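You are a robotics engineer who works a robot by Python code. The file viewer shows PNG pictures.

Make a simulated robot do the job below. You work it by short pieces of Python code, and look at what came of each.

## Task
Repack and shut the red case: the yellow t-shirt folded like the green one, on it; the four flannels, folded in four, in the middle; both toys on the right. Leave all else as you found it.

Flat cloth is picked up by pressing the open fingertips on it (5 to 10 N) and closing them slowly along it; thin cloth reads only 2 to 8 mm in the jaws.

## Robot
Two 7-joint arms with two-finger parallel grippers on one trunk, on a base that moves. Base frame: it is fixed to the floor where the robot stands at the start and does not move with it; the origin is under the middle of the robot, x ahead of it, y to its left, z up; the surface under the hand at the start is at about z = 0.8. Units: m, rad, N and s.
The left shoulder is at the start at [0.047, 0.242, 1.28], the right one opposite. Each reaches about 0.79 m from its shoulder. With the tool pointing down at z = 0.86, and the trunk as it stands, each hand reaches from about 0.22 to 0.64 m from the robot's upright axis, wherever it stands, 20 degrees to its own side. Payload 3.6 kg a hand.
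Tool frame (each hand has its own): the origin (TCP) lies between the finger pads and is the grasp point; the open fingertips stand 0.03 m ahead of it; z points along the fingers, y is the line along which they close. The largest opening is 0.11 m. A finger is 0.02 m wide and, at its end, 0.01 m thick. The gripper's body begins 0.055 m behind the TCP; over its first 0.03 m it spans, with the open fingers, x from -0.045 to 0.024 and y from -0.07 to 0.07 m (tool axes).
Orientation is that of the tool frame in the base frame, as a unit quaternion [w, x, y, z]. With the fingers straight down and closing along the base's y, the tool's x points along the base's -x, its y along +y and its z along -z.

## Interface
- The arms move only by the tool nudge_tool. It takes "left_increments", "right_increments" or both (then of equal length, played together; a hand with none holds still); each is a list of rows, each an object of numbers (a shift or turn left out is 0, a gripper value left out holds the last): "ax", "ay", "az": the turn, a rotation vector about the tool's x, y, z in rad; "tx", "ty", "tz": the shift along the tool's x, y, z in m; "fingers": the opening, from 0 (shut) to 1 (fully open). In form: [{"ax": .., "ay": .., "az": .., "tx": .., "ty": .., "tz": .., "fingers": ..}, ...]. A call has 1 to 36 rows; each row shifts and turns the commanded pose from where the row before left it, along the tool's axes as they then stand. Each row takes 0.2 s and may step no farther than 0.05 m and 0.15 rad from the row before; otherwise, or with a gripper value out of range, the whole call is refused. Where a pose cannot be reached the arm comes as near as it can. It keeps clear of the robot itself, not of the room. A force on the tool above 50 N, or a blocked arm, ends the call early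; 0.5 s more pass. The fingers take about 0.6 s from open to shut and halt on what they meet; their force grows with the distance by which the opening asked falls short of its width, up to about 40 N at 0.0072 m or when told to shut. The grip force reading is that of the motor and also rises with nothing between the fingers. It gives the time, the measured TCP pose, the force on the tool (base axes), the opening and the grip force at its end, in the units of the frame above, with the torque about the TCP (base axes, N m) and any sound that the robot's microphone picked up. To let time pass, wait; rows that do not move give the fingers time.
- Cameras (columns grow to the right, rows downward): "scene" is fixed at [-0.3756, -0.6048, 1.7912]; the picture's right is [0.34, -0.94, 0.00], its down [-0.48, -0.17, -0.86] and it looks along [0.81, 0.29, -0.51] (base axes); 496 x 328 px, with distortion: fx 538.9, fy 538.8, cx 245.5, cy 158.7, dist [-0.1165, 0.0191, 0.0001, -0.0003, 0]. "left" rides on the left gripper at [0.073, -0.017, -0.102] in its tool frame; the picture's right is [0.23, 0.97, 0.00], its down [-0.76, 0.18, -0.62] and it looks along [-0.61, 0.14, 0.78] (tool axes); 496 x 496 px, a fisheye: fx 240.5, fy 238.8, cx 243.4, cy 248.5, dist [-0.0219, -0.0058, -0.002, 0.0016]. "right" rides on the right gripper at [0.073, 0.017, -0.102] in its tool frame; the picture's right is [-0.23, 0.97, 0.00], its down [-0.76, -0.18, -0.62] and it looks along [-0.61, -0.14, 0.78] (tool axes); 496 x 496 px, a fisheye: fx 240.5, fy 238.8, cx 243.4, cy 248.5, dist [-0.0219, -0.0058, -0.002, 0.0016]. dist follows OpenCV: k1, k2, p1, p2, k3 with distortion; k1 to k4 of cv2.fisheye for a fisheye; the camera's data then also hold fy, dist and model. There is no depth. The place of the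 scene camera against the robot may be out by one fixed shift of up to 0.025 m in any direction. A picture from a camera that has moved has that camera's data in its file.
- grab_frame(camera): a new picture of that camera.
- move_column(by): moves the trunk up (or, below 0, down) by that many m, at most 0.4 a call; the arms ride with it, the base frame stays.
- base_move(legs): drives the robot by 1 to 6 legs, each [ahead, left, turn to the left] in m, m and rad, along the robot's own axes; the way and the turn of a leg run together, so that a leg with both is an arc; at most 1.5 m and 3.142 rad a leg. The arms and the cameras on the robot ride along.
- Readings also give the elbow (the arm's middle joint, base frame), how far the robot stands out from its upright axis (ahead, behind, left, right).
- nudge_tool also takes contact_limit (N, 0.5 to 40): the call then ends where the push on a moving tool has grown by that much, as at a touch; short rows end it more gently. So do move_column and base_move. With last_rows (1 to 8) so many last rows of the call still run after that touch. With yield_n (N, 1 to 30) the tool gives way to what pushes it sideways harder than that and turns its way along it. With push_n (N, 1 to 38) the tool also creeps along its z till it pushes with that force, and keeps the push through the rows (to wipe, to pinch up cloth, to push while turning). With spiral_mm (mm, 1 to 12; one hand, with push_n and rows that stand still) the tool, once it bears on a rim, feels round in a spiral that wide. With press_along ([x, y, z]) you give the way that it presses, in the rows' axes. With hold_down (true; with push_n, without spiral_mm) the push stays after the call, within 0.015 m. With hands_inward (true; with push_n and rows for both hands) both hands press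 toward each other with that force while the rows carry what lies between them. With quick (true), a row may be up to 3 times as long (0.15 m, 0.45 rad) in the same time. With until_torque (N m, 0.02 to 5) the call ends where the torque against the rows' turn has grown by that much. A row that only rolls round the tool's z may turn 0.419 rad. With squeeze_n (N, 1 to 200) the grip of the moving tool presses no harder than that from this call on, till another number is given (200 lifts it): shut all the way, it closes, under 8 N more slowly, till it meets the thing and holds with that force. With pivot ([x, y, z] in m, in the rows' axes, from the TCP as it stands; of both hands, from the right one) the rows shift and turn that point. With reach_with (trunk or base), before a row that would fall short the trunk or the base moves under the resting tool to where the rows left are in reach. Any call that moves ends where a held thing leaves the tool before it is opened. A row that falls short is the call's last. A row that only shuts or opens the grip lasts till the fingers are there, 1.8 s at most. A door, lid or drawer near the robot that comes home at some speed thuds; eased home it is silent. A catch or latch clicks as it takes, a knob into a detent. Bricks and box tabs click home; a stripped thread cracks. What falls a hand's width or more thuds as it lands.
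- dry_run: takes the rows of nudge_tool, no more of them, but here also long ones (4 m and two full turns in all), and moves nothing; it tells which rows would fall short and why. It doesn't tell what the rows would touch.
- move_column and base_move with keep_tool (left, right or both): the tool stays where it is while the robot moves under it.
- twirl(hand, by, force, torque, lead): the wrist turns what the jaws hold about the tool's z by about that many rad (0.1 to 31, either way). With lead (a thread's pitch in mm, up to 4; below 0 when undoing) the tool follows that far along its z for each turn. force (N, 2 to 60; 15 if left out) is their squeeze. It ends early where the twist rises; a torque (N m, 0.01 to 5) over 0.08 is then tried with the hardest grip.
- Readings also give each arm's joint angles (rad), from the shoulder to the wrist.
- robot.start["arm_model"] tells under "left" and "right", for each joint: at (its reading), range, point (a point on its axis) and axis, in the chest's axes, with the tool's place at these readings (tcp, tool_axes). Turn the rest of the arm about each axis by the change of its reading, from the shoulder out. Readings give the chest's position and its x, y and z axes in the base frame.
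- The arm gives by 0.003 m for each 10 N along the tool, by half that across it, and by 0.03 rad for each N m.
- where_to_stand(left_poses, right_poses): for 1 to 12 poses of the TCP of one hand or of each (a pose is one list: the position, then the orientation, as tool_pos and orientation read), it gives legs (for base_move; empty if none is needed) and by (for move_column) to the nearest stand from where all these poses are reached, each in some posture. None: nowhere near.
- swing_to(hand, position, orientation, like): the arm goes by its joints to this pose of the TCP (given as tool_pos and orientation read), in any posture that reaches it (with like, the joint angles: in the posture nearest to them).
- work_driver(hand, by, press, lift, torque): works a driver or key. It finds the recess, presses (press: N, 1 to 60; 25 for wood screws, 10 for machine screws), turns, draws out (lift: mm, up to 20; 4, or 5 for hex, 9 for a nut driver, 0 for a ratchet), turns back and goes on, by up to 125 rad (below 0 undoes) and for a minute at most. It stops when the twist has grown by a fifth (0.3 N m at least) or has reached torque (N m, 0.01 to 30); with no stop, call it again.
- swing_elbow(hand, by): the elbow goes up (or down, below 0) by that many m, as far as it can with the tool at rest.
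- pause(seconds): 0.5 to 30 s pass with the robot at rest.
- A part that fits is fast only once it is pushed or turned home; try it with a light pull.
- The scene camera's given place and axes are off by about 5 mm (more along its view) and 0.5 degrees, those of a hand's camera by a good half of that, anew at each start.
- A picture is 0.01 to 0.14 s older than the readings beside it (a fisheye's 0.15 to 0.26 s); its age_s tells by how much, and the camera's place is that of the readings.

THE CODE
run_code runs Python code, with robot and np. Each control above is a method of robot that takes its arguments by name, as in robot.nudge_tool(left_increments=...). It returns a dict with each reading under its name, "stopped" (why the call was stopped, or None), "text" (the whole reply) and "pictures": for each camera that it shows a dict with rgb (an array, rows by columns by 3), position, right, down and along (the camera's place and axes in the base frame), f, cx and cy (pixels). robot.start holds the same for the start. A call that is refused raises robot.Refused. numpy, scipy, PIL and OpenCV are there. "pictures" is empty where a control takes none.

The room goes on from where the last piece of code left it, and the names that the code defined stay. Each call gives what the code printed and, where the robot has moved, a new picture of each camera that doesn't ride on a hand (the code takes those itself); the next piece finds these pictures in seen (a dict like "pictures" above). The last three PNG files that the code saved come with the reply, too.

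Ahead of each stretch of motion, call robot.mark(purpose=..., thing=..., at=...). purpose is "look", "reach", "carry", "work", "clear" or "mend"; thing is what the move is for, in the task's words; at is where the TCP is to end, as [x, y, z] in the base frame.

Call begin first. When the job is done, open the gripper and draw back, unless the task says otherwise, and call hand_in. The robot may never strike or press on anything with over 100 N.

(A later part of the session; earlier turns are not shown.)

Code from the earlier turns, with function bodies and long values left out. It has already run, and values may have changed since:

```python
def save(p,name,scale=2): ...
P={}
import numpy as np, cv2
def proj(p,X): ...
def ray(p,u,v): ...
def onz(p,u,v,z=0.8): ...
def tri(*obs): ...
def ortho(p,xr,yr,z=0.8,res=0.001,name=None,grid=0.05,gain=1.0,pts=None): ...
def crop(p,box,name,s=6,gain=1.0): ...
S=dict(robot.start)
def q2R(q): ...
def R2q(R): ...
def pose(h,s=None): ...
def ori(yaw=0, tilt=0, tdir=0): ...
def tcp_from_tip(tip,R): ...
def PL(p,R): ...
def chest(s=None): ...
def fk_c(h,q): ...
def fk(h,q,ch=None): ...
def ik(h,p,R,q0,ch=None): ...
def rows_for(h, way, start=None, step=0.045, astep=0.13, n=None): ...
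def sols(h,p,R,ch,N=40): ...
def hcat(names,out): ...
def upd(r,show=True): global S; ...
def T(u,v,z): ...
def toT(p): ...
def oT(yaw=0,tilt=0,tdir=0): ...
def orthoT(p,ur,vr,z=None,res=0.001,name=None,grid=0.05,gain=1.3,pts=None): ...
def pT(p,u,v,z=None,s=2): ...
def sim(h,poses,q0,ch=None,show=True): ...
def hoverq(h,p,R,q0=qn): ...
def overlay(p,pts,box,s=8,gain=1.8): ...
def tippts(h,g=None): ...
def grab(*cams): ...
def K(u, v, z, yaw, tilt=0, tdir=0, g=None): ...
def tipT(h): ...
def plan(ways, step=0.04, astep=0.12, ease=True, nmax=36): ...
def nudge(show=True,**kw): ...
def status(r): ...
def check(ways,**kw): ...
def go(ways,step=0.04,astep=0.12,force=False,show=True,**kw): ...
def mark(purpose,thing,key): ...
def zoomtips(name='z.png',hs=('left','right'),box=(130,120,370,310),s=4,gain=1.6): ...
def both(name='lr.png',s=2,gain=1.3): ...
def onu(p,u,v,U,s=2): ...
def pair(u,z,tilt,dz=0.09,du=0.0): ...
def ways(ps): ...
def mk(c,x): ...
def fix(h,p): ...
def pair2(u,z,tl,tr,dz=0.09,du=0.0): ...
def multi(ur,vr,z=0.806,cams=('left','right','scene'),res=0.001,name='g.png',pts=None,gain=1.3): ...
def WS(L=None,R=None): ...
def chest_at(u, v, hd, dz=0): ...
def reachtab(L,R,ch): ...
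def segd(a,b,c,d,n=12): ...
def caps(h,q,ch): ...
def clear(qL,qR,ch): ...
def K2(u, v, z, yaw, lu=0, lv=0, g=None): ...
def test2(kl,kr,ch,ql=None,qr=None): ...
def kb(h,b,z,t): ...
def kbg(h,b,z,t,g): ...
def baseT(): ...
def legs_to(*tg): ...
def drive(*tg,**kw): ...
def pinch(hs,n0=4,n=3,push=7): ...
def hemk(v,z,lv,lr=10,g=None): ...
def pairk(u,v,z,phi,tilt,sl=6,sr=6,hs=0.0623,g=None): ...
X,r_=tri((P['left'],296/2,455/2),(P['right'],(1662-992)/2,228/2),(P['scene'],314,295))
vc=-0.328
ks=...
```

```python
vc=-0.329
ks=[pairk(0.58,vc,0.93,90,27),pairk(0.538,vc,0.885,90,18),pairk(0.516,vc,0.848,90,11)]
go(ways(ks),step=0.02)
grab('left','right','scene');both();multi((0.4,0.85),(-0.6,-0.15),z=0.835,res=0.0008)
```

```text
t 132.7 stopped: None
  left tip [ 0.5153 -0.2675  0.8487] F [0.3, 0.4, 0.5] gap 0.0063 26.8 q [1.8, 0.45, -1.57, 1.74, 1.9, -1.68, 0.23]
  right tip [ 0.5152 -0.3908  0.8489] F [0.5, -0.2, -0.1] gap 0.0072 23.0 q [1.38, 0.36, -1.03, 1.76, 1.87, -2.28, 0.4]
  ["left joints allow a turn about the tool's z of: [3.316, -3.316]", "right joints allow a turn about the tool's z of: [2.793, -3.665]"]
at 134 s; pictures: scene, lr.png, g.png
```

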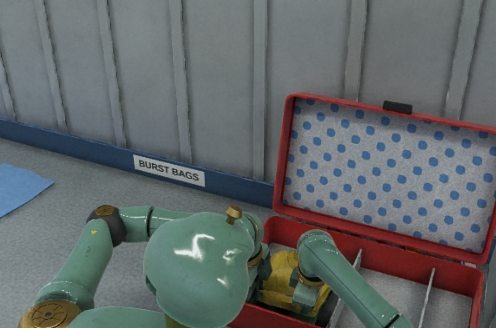

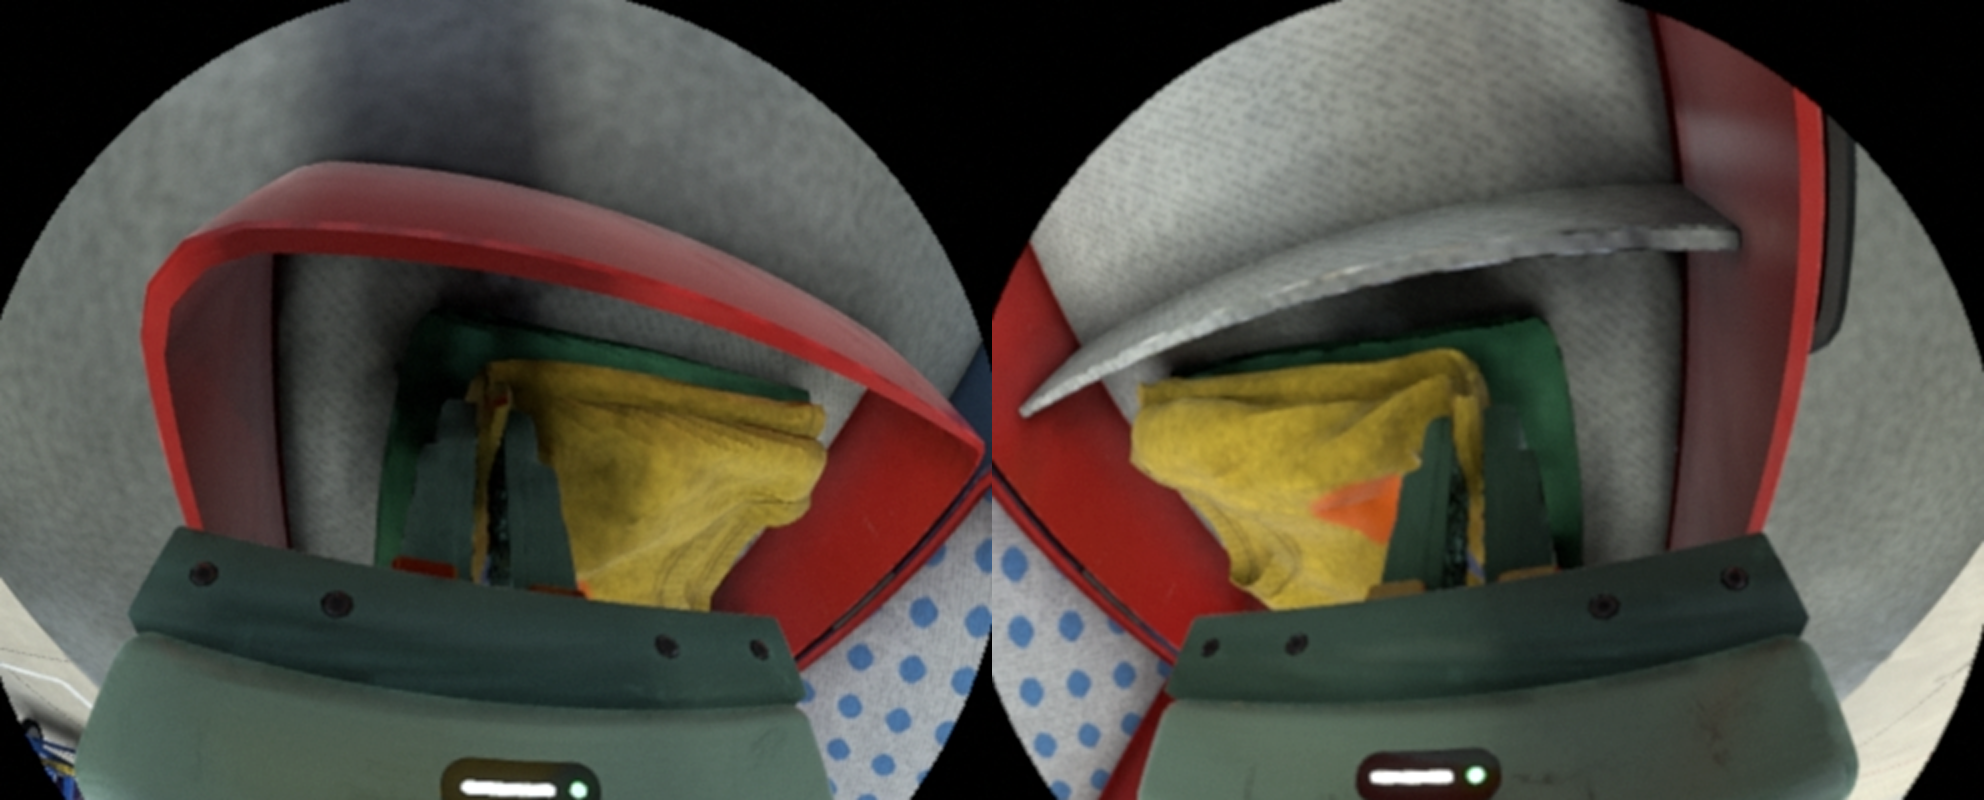

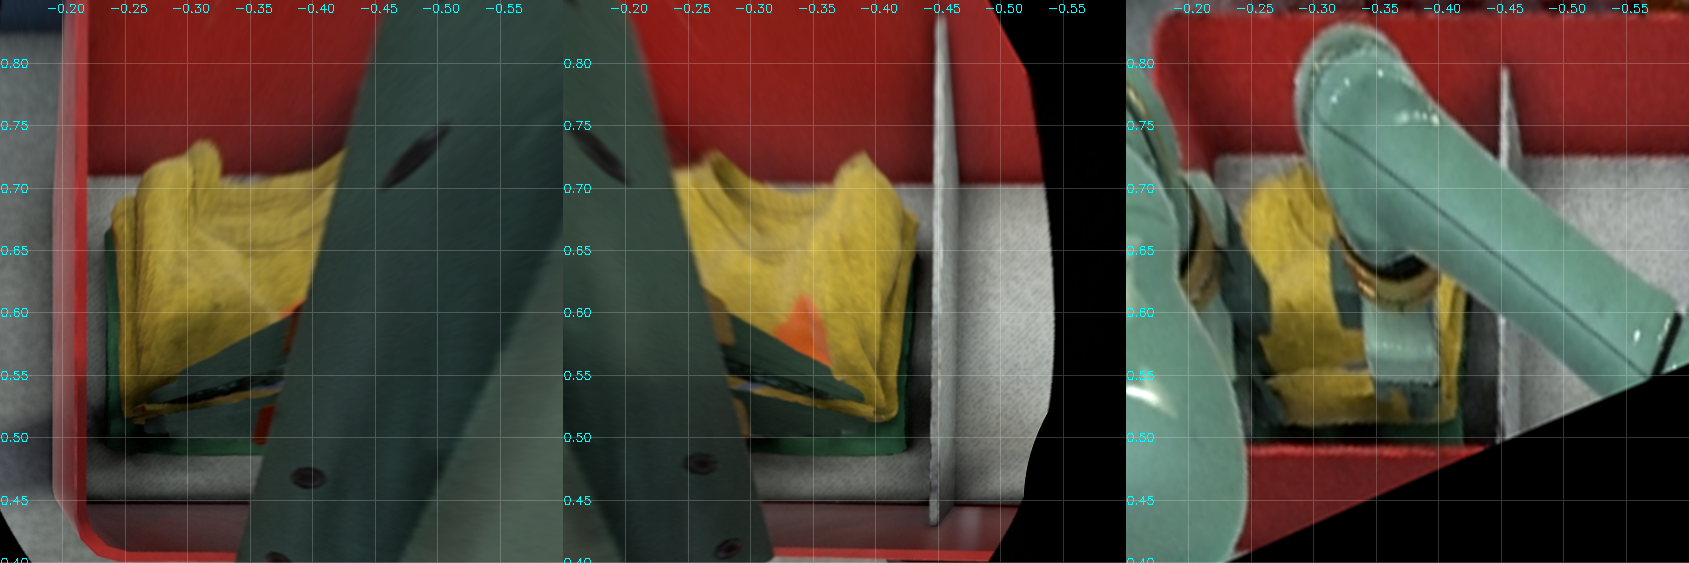

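```python
go(ways([pairk(0.515,vc,0.838,90,10)]),step=0.012,show=False)
mark('clear','yellow t-shirt',pairk(0.5,vc,1.0,90,0)[0])
nudge(left_increments=[{'fingers':0.25}],right_increments=[{'fingers':0.25}])
go(ways([pairk(0.488,vc,0.838,90,6,g=0.0275),pairk(0.487,vc,0.88,90,4,g=0.0275),pairk(0.50,vc,0.97,90,0,2,2,hs=0.09,g=0.036)]),step=0.022)
grab('left','right','scene');both();multi((0.4,0.85),(-0.6,-0.15),z=0.835,res=0.0008)
```

```text
t 136.4 stopped: None
  left tip [ 0.5155 -0.2664  0.8376] F [-0.2, 0.3, 0.5] gap 0.0273 0.0 q [1.78, 0.44, -1.58, 1.72, 1.89, -1.68, 0.21]
  right tip [ 0.5155 -0.392   0.8375] F [-0.4, 0.2, 0.0] gap 0.0273 0.0 q [1.34, 0.35, -1.01, 1.74, 1.86, -2.29, 0.38]
  ["left joints allow a turn about the tool's z of: [3.316, -3.316]", "right joints allow a turn about the tool's z of: [2.793, -3.491]"]
t 139.5 stopped: None
  left tip [ 0.5001 -0.239   0.9707] F [0.0, 0.2, 0.1] gap 0.0363 0.2 q [2.11, 0.42, -1.59, 1.57, 2.5, -2.0, 0.24]
  right tip [ 0.5008 -0.4184  0.971 ] F [0.0, -0.1, 0.2] gap 0.0354 0.0 q [1.86, 0.41, -1.24, 1.58, 2.53, -2.41, 0.53]
  ["left joints allow a turn about the tool's z of: [3.84, -3.316]", "right joints allow a turn about the tool's z of: [3.316, -3.84]"]
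at 139 s; pictures: scene, lr.png, g.png
```

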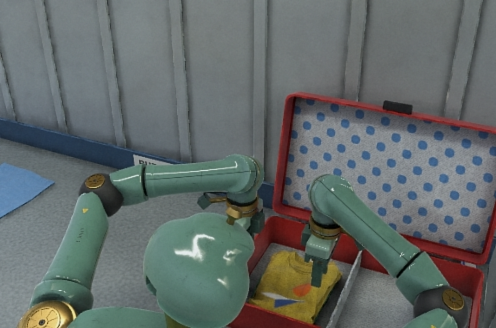

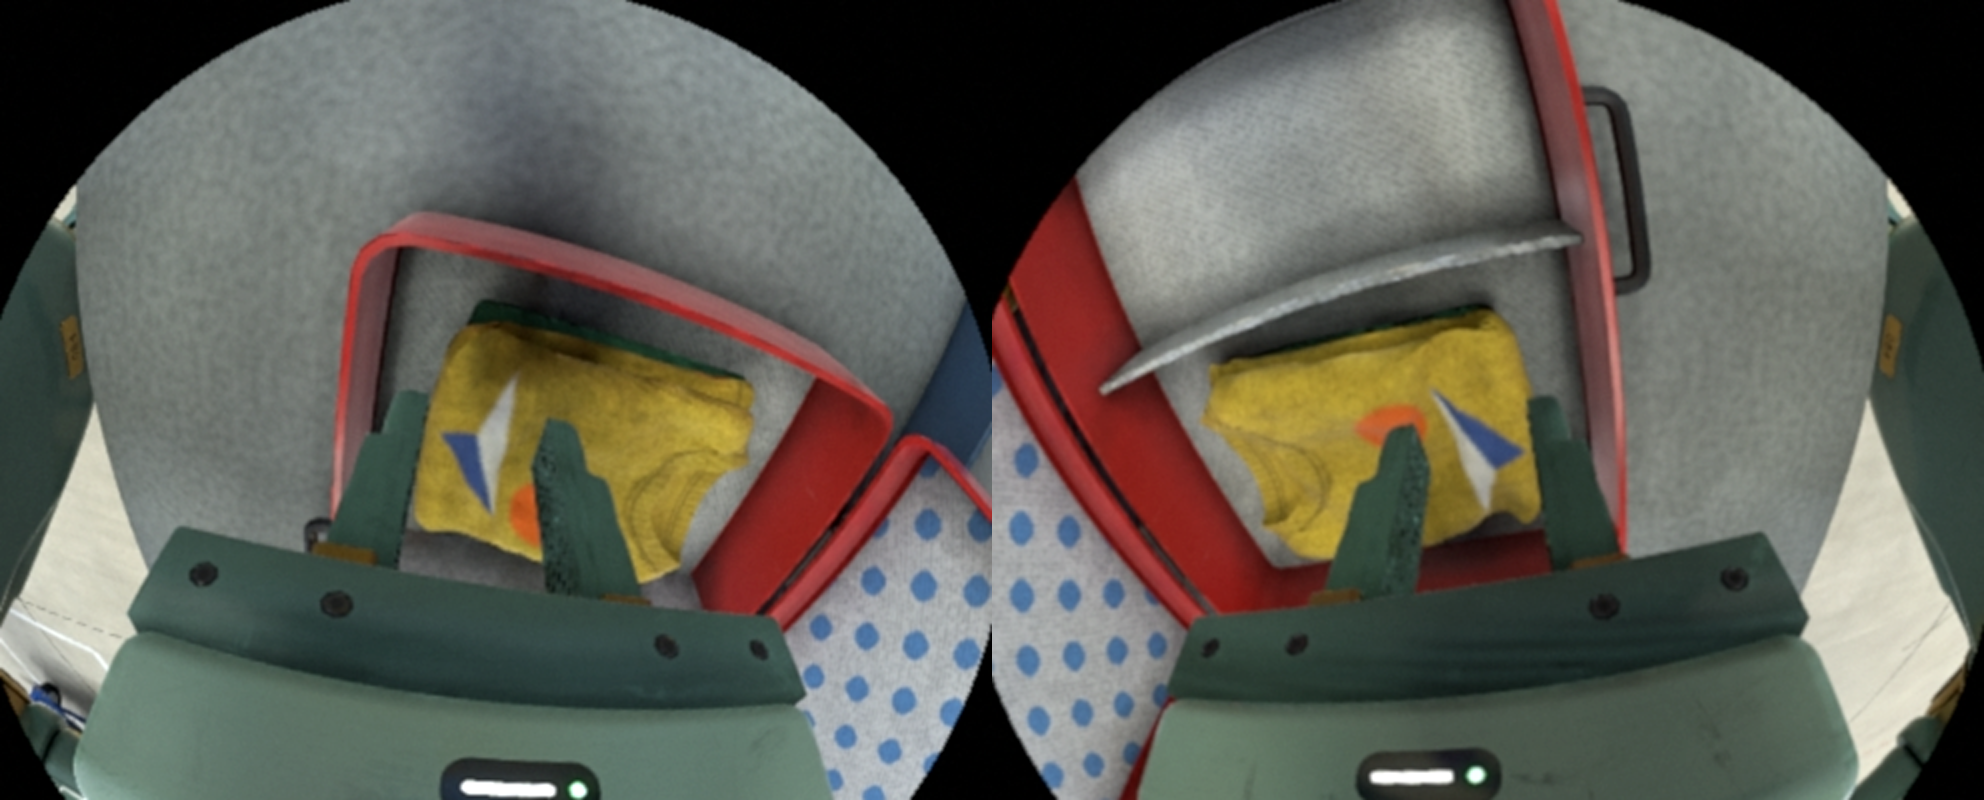

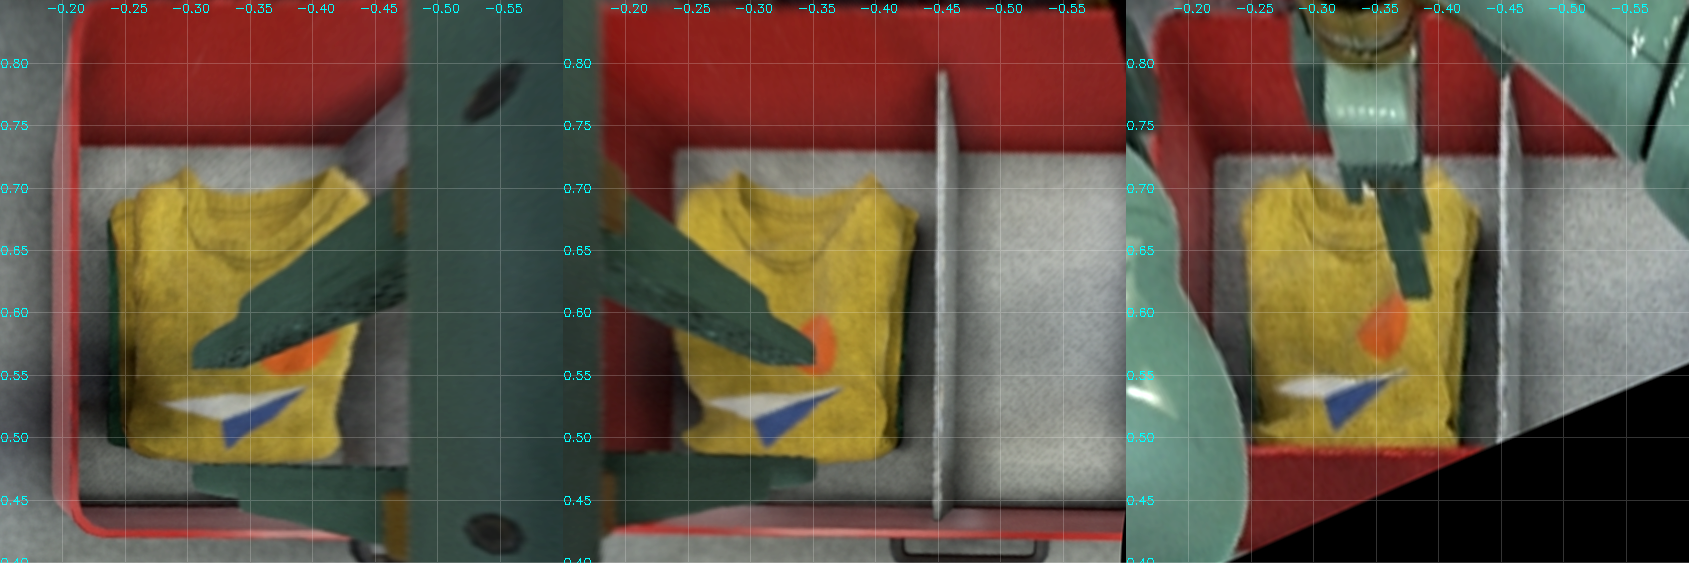

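```python
mark('reach','pink flannel',K(0.23,0.83,0.81,-90))
drive((-0.125,0.715,0))
grab('left','right','scene');P7=dict(P);both();multi((0.12,0.92),(0.5,1.25),z=0.803,cams=('left','right'),res=0.001)
```

```text
t 145.3 stopped: None
  left tip [0.3902 0.8155 0.9706] F [-0.1, 0.4, 0.4] gap 0.0363 0.2 q [2.11, 0.42, -1.59, 1.57, 2.5, -2.0, 0.24]
  right tip [0.3958 0.6364 0.9703] F [-0.2, -0.1, 0.0] gap 0.0354 0.1 q [1.86, 0.41, -1.24, 1.58, 2.53, -2.41, 0.53]
  base [-0.148  0.711  1.662]
at 145 s; pictures: scene, lr.png, g.png
```

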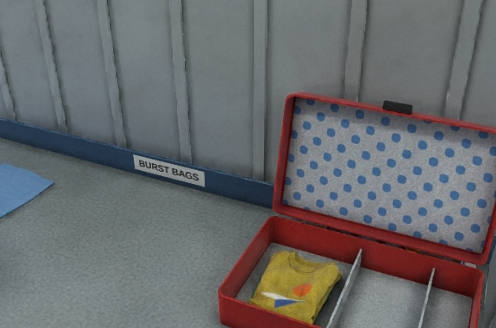

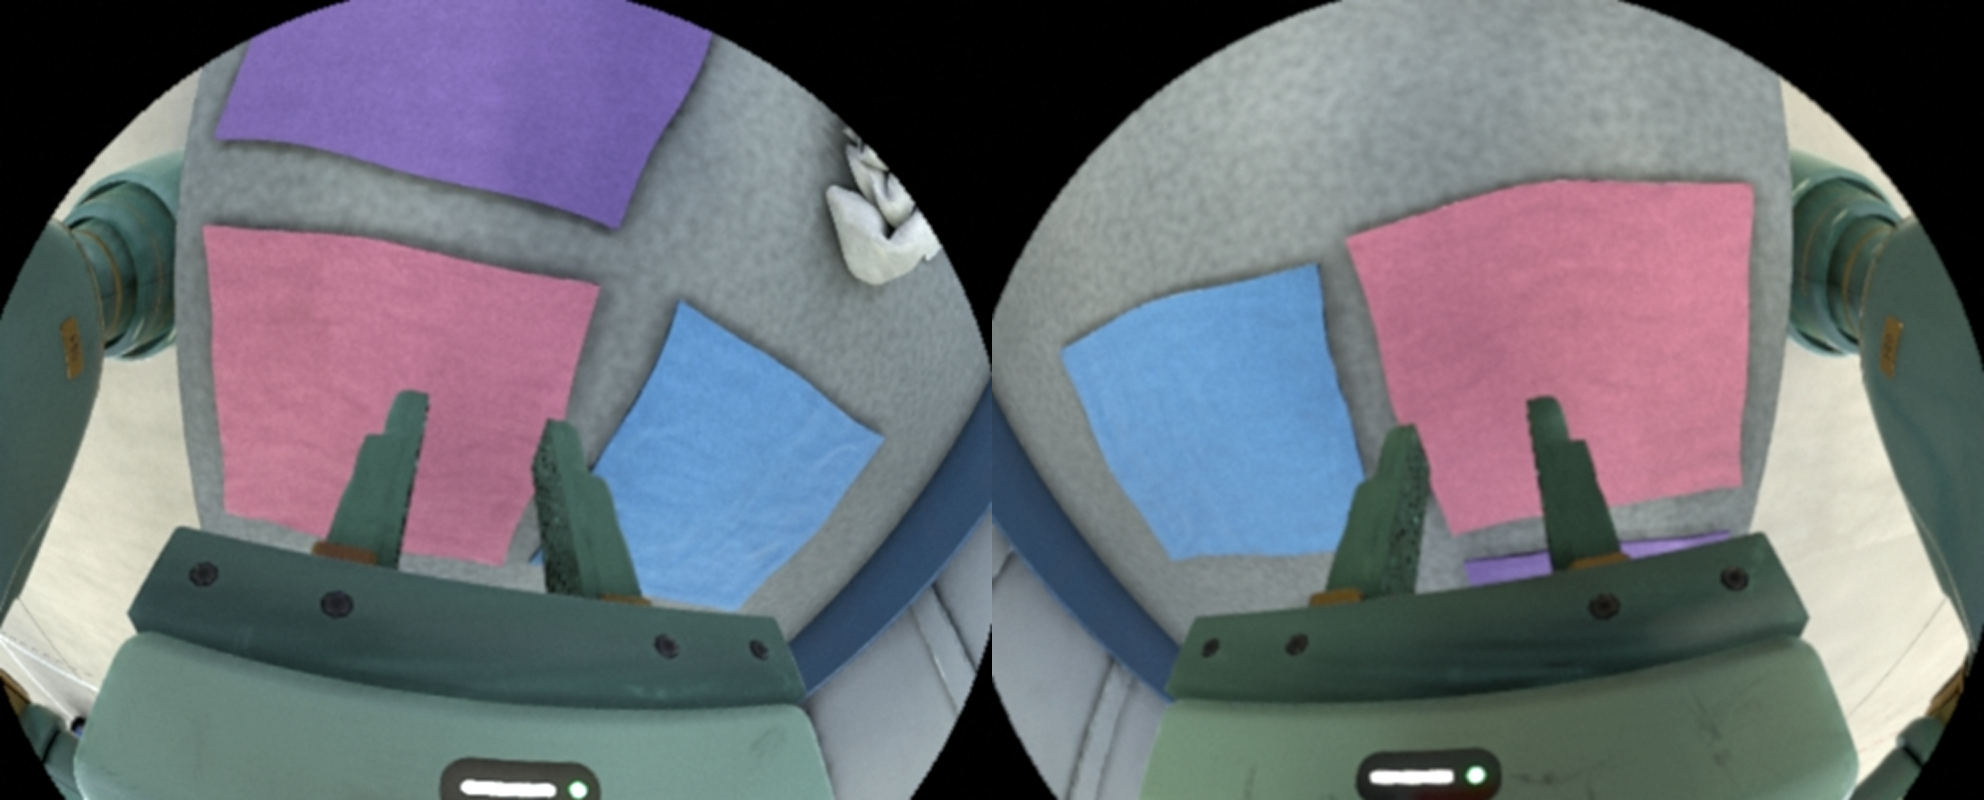

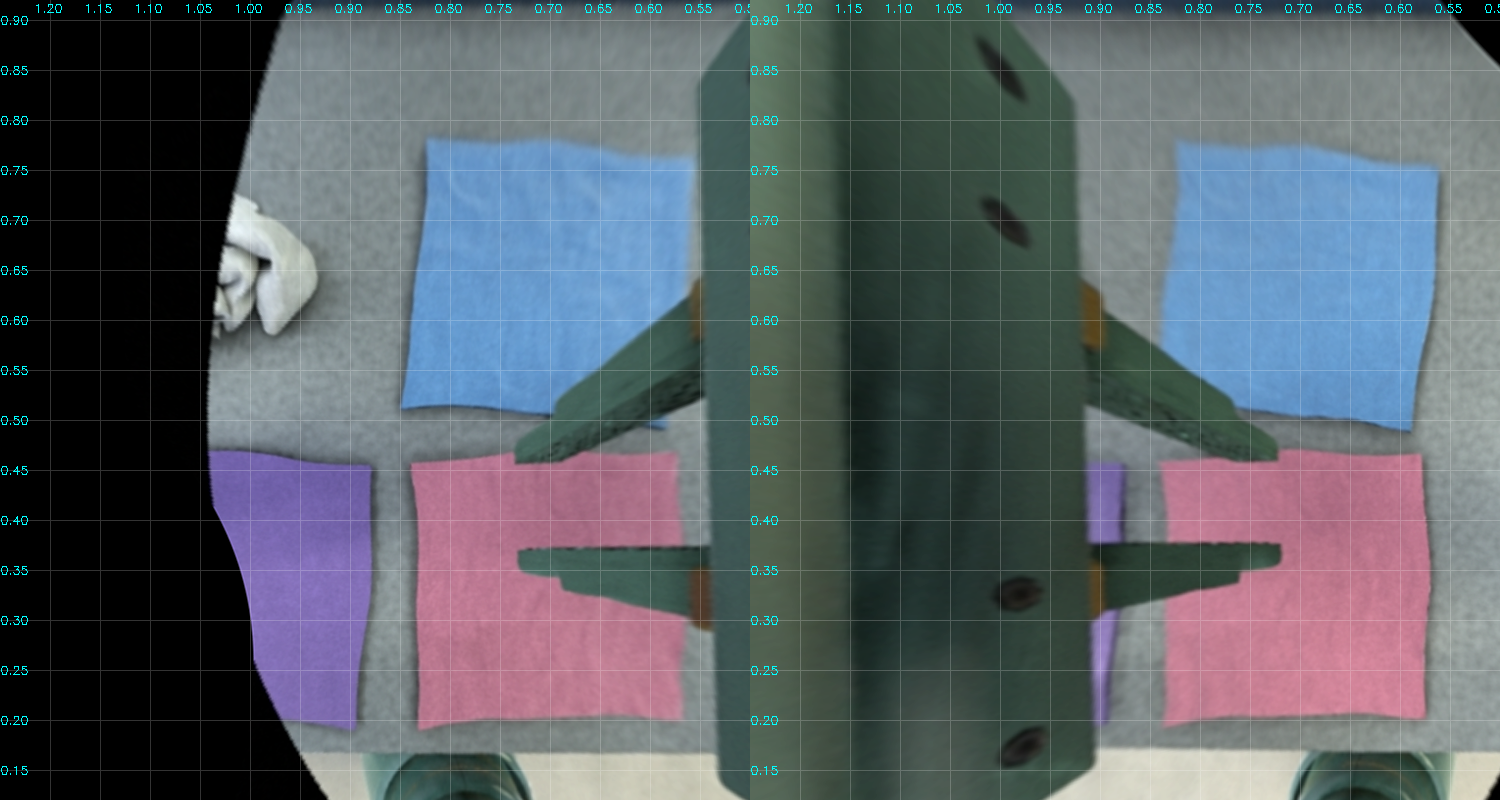

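```python
kL=K(0.213,0.818,0.8055,-90,g=0.03);kR=K(0.223,0.586,0.8055,90,g=0.03)
mark('reach','pink flannel',kL)
go({'left':[K(0.24,0.818,0.87,-90,g=0.03),K(0.214,0.818,0.83,-90,g=0.03),kL],'right':[K(0.25,0.59,0.87,90,g=0.03),K(0.224,0.586,0.83,90,g=0.03),kR]},step=0.03)
grab('left','right');zoomtips()
```

```text
t 147.8 stopped: None
  left tip [0.2121 0.8187 0.8068] F [0.3, 0.9, 2.2] gap 0.0303 0.2 q [1.86, 0.54, -1.78, 2.32, 1.96, -1.7, 0.7]
  right tip [0.2225 0.5866 0.806 ] F [-0.2, 0.0, 0.4] gap 0.0294 0.0 q [1.44, 0.71, -1.36, 2.38, 2.09, -2.17, 0.84]
  ["left joints allow a turn about the tool's z of: [4.189, -2.443]", "right joints allow a turn about the tool's z of: [2.269, -4.189]"]
at 148 s; pictures: scene, z.png
```

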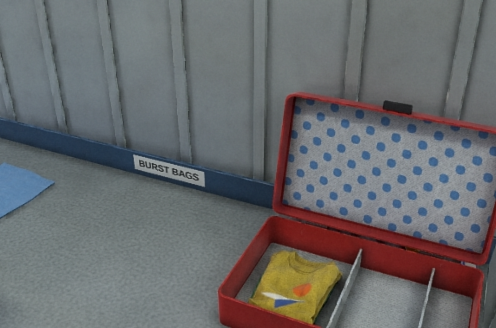

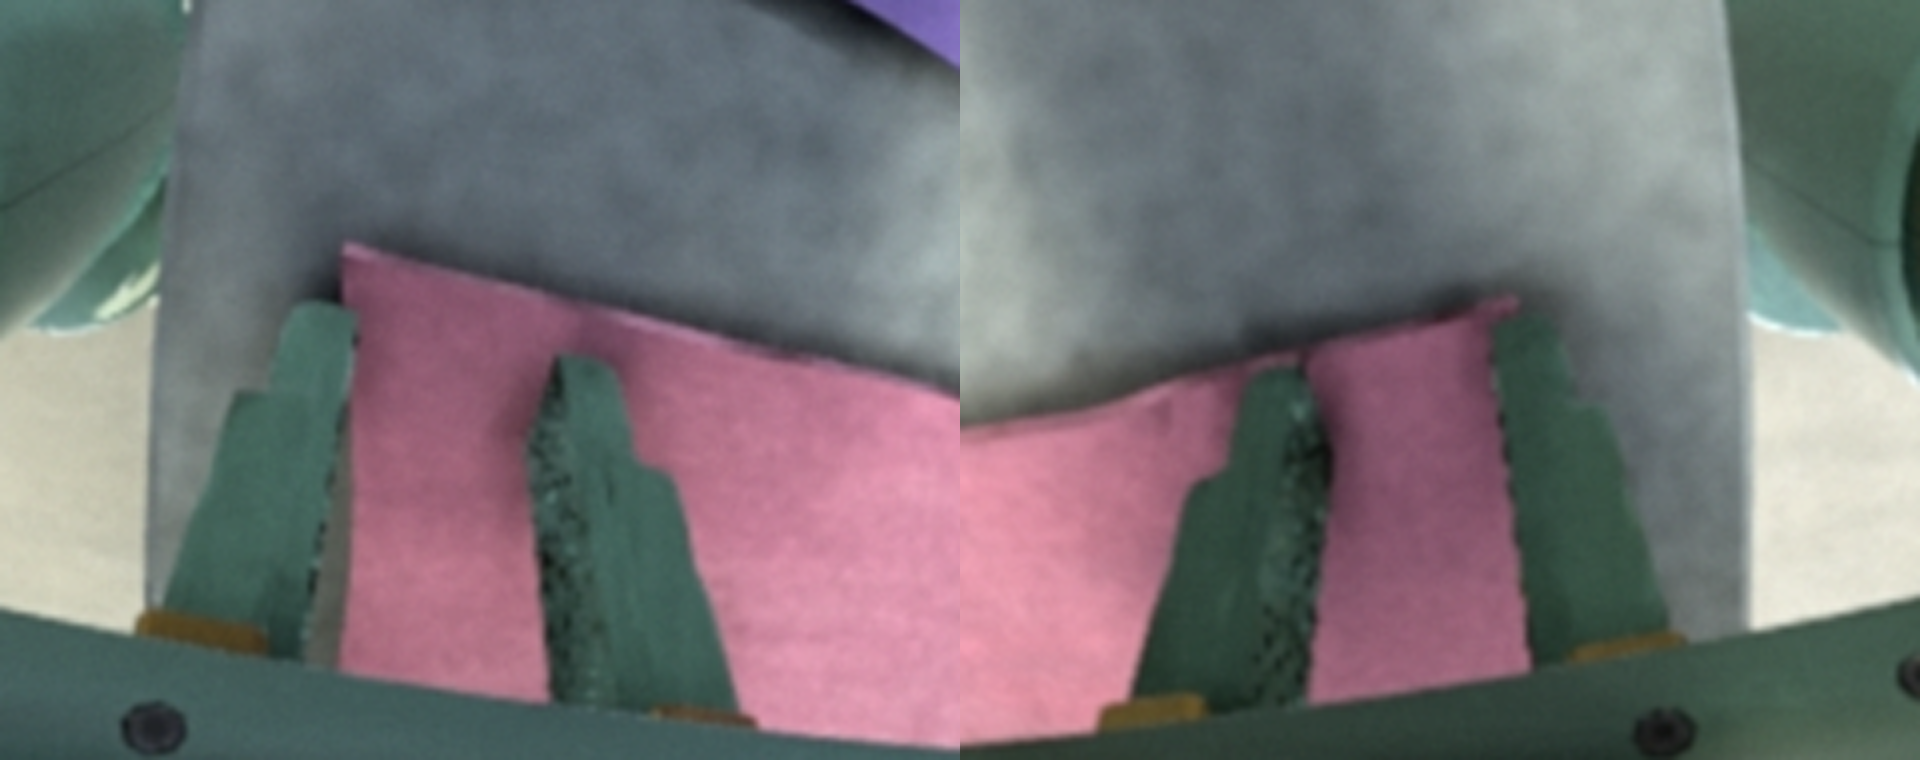

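```python
robot.mark(purpose='work',thing='pink flannel',at=S['left_tool_pos'])
r=pinch(['left','right'],n0=3,n=4,push=7)
grab('left','right');zoomtips()
```

```text
t 154.9 stopped: None
  left tip [0.2126 0.818  0.8059] F [-0.3, -1.6, 7.1] gap 0.0039 40.1 q [1.85, 0.55, -1.78, 2.32, 1.96, -1.69, 0.69]
  right tip [0.223  0.5865 0.8039] F [1.0, 1.0, 6.9] gap 0.0054 4.5 q [1.43, 0.71, -1.36, 2.38, 2.07, -2.16, 0.83]
  ["left joints allow a turn about the tool's z of: [4.189, -2.443]", "right joints allow a turn about the tool's z of: [2.269, -4.189]"]
at 155 s; pictures: scene, z.png
```

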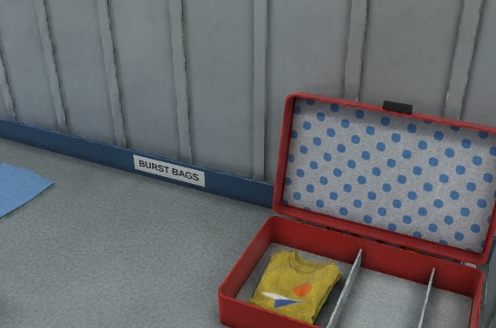

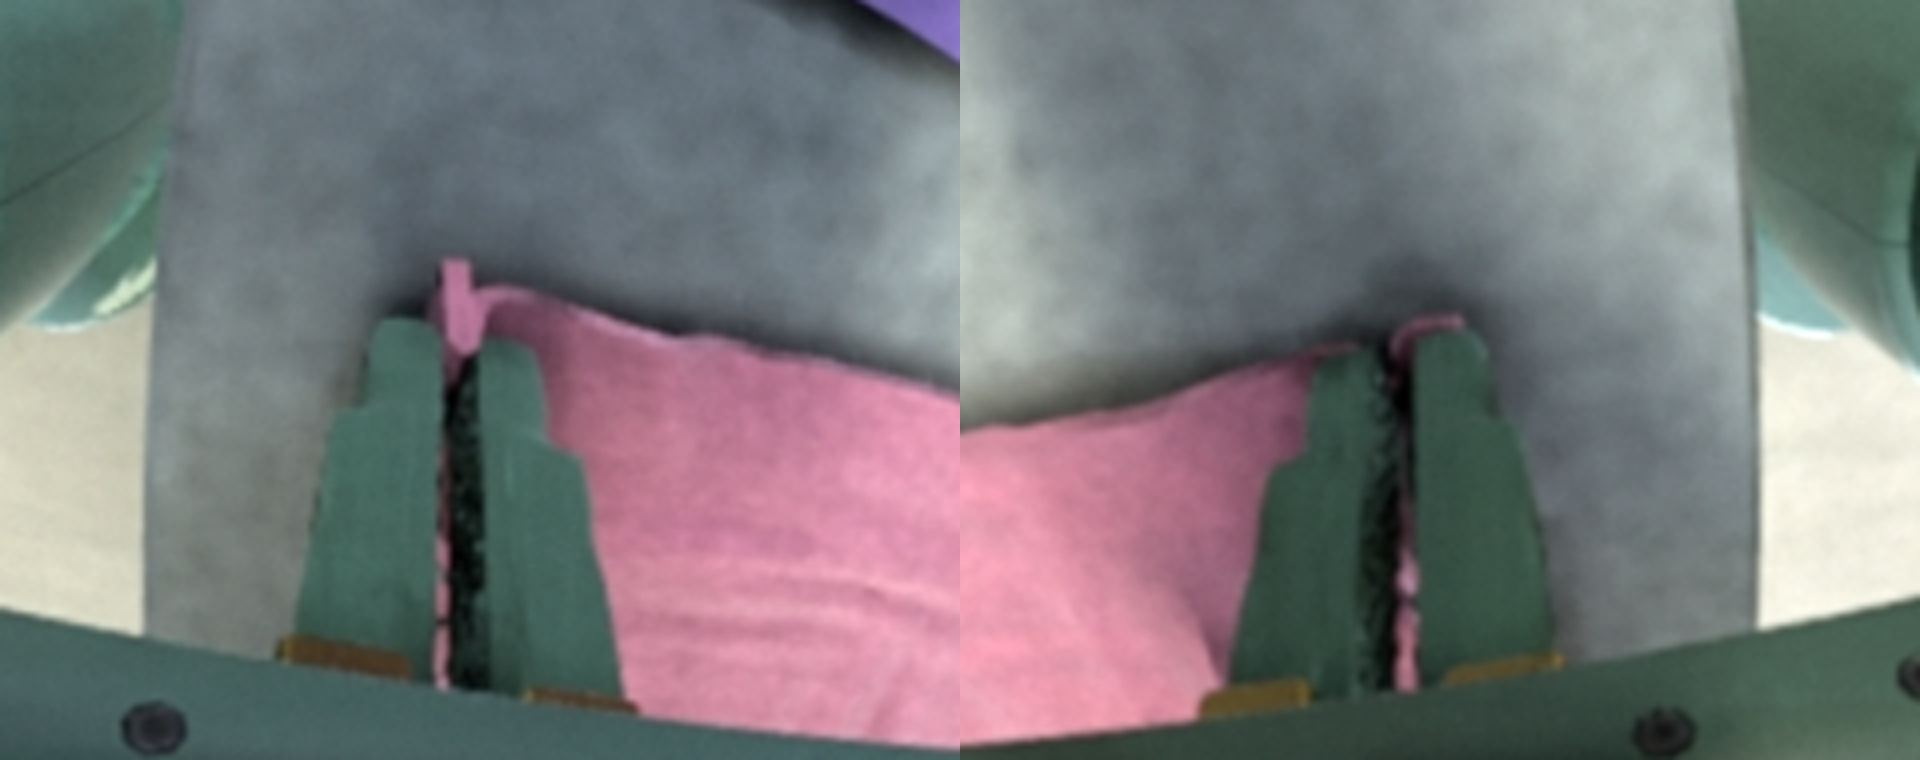

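```python
def arc_keys(p0,p1,zend,yaw,tilt,z0=0.805,hf=0.49,yaw1=None):
    p0=np.array(p0,float);p1=np.array(p1,float);d=p1-p0;L=np.linalg.norm(d);td=np.degrees(np.arctan2(d[1],d[0]))
    ks=[];yaw1=yaw if yaw1 is None else yaw1
    for s,h,tf in [(0.05,0.38,0.1),(0.25,0.83,0.3),(0.53,1.0,0.55),(0.82,0.78,0.8)]:
        q=p0+s*d;ks.append(K(q[0],q[1],z0+h*hf*L,yaw+(yaw1-yaw)*s,-tilt*tf,td,g=0.0))
    ks.append(K(p1[0],p1[1],zend,yaw1,-tilt,td,g=0.0));return ks
w={'left':arc_keys((0.2126,0.818),(0.412,0.822),0.825,-90,28),'right':arc_keys((0.223,0.5865),(0.42,0.591),0.825,90,28)}
mark('work','pink flannel',w['left'][-1])
go(w,step=0.022)
grab('left','right');both();multi((0.25,0.55),(0.5,0.92),z=0.806,cams=('left','right'),res=0.0005)
```

```text
t 158.5 stopped: None
  left tip [0.4123 0.8233 0.8228] F [-0.2, -0.2, 0.8] gap 0.0039 40.0 q [1.8, 0.11, -1.75, 0.8, 2.79, -2.26, -0.1]
  right tip [0.4196 0.5904 0.8214] F [0.5, 0.0, 0.7] gap 0.0021 39.6 q [1.66, 0.26, -1.44, 0.91, 2.68, -2.5, 0.15]
  ["left joints allow a turn about the tool's z of: [3.316, -3.142]", "right joints allow a turn about the tool's z of: [3.142, -3.316]"]
at 159 s; pictures: scene, lr.png, g.png
```

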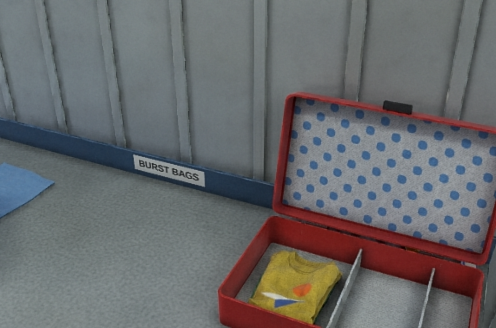

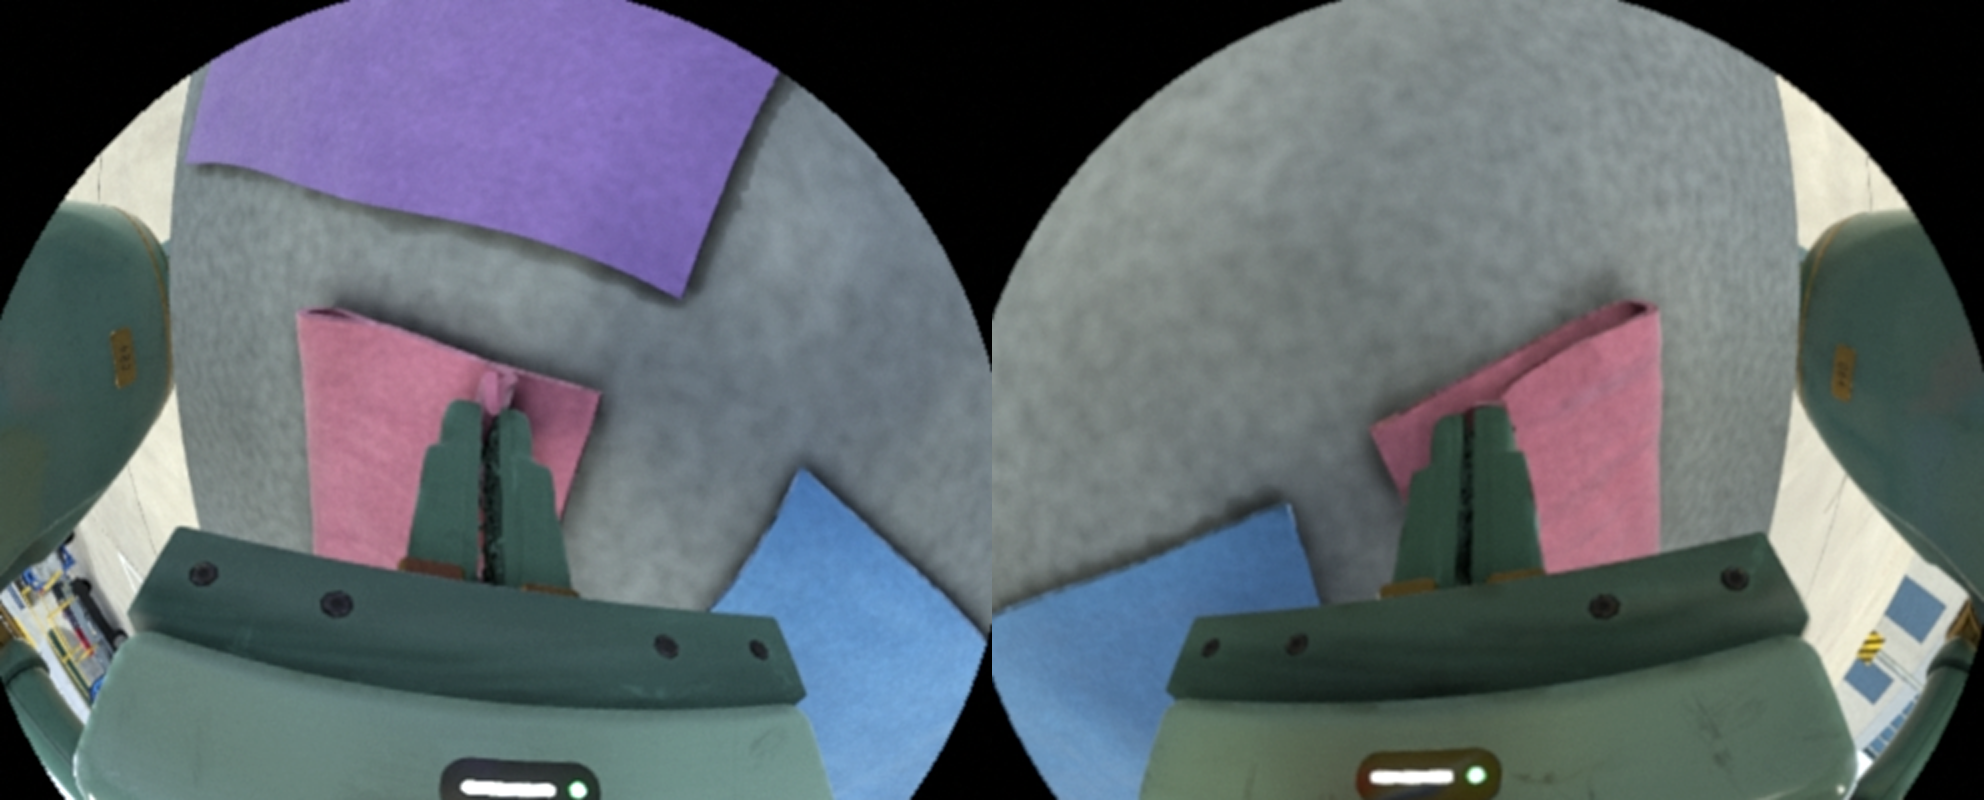

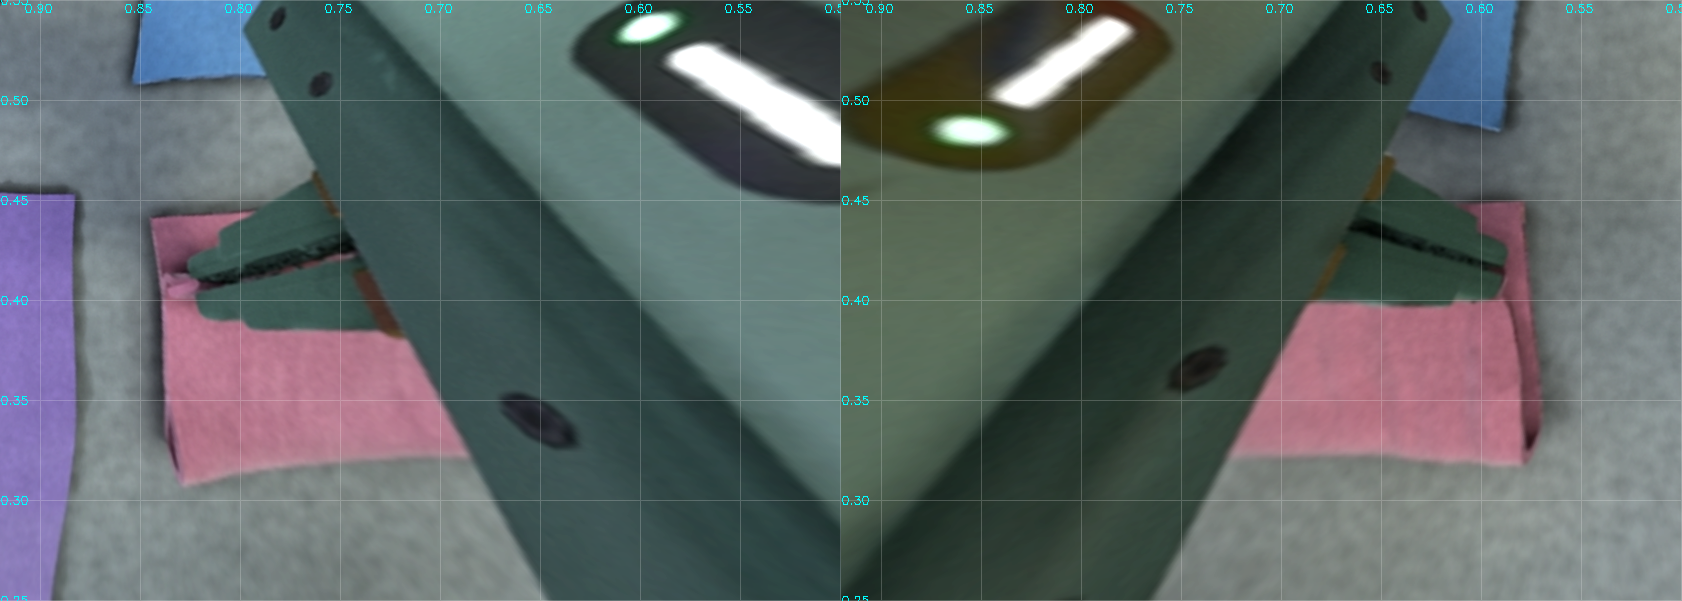

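```python
def release_sweep(spec,thing,nxt=None,zc=0.816,sw=0.042,g=0.02,step=0.022):
    # spec: {hand:(u,v,yaw,tilt,tdir)}; set down, open, brush the margin forward, lift
    go({h:[K(u,v,zc+0.002,yaw,-t,td)] for h,(u,v,yaw,t,td) in spec.items()},step=0.012,show=False)
    h0=list(spec)[0]
    robot.mark(purpose='clear',thing=thing,at=[float(x) for x in (nxt[h0][-1][0] if nxt else pose(h0)[0]+[0,0,0.08])])
    nudge(show=False,**{h+'_increments':[{'fingers':g/0.11}] for h in spec})
    w={}
    for h,(u,v,yaw,t,td) in spec.items():
        c,s=np.cos(np.radians(td)),np.sin(np.radians(td))
        w[h]=[K(u+0.5*sw*c,v+0.5*sw*s,zc,yaw,-t*0.7,td,g=g),K(u+sw*c,v+sw*s,zc-0.001,yaw,-t*0.4,td,g=g),K(u+(sw+0.008)*c,v+(sw+0.008)*s,zc+0.04,yaw,-t*0.2,td,g=g)]+(nxt[h] if nxt else [])
    return go(w,step=step)
nxt={'left':[K(0.38,0.825,0.93,-90,g=0.03)],'right':[K(0.38,0.59,0.93,90,g=0.03)]}
release_sweep({'left':(0.413,0.823,-90,28,0),'right':(0.42,0.588,90,28,0)},'pink flannel',nxt)
grab('left','right');both();multi((0.25,0.55),(0.5,0.92),z=0.809,cams=('left','right'),res=0.0005)
```

```text
t 162.8 stopped: None
  left tip [0.38   0.8244 0.9304] F [0.0, -0.1, 0.4] gap 0.0303 0.1 q [2.09, 0.45, -1.68, 1.66, 2.41, -1.9, 0.2]
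  right tip [0.3792 0.5896 0.9296] F [0.1, -0.2, 0.0] gap 0.03 0.0 q [1.84, 0.58, -1.34, 1.76, 2.43, -2.25, 0.47]
  ["left joints allow a turn about the tool's z of: [3.84, -3.491]", "right joints allow a turn about the tool's z of: [3.491, -3.84]"]
at 163 s; pictures: scene, lr.png, g.png
```

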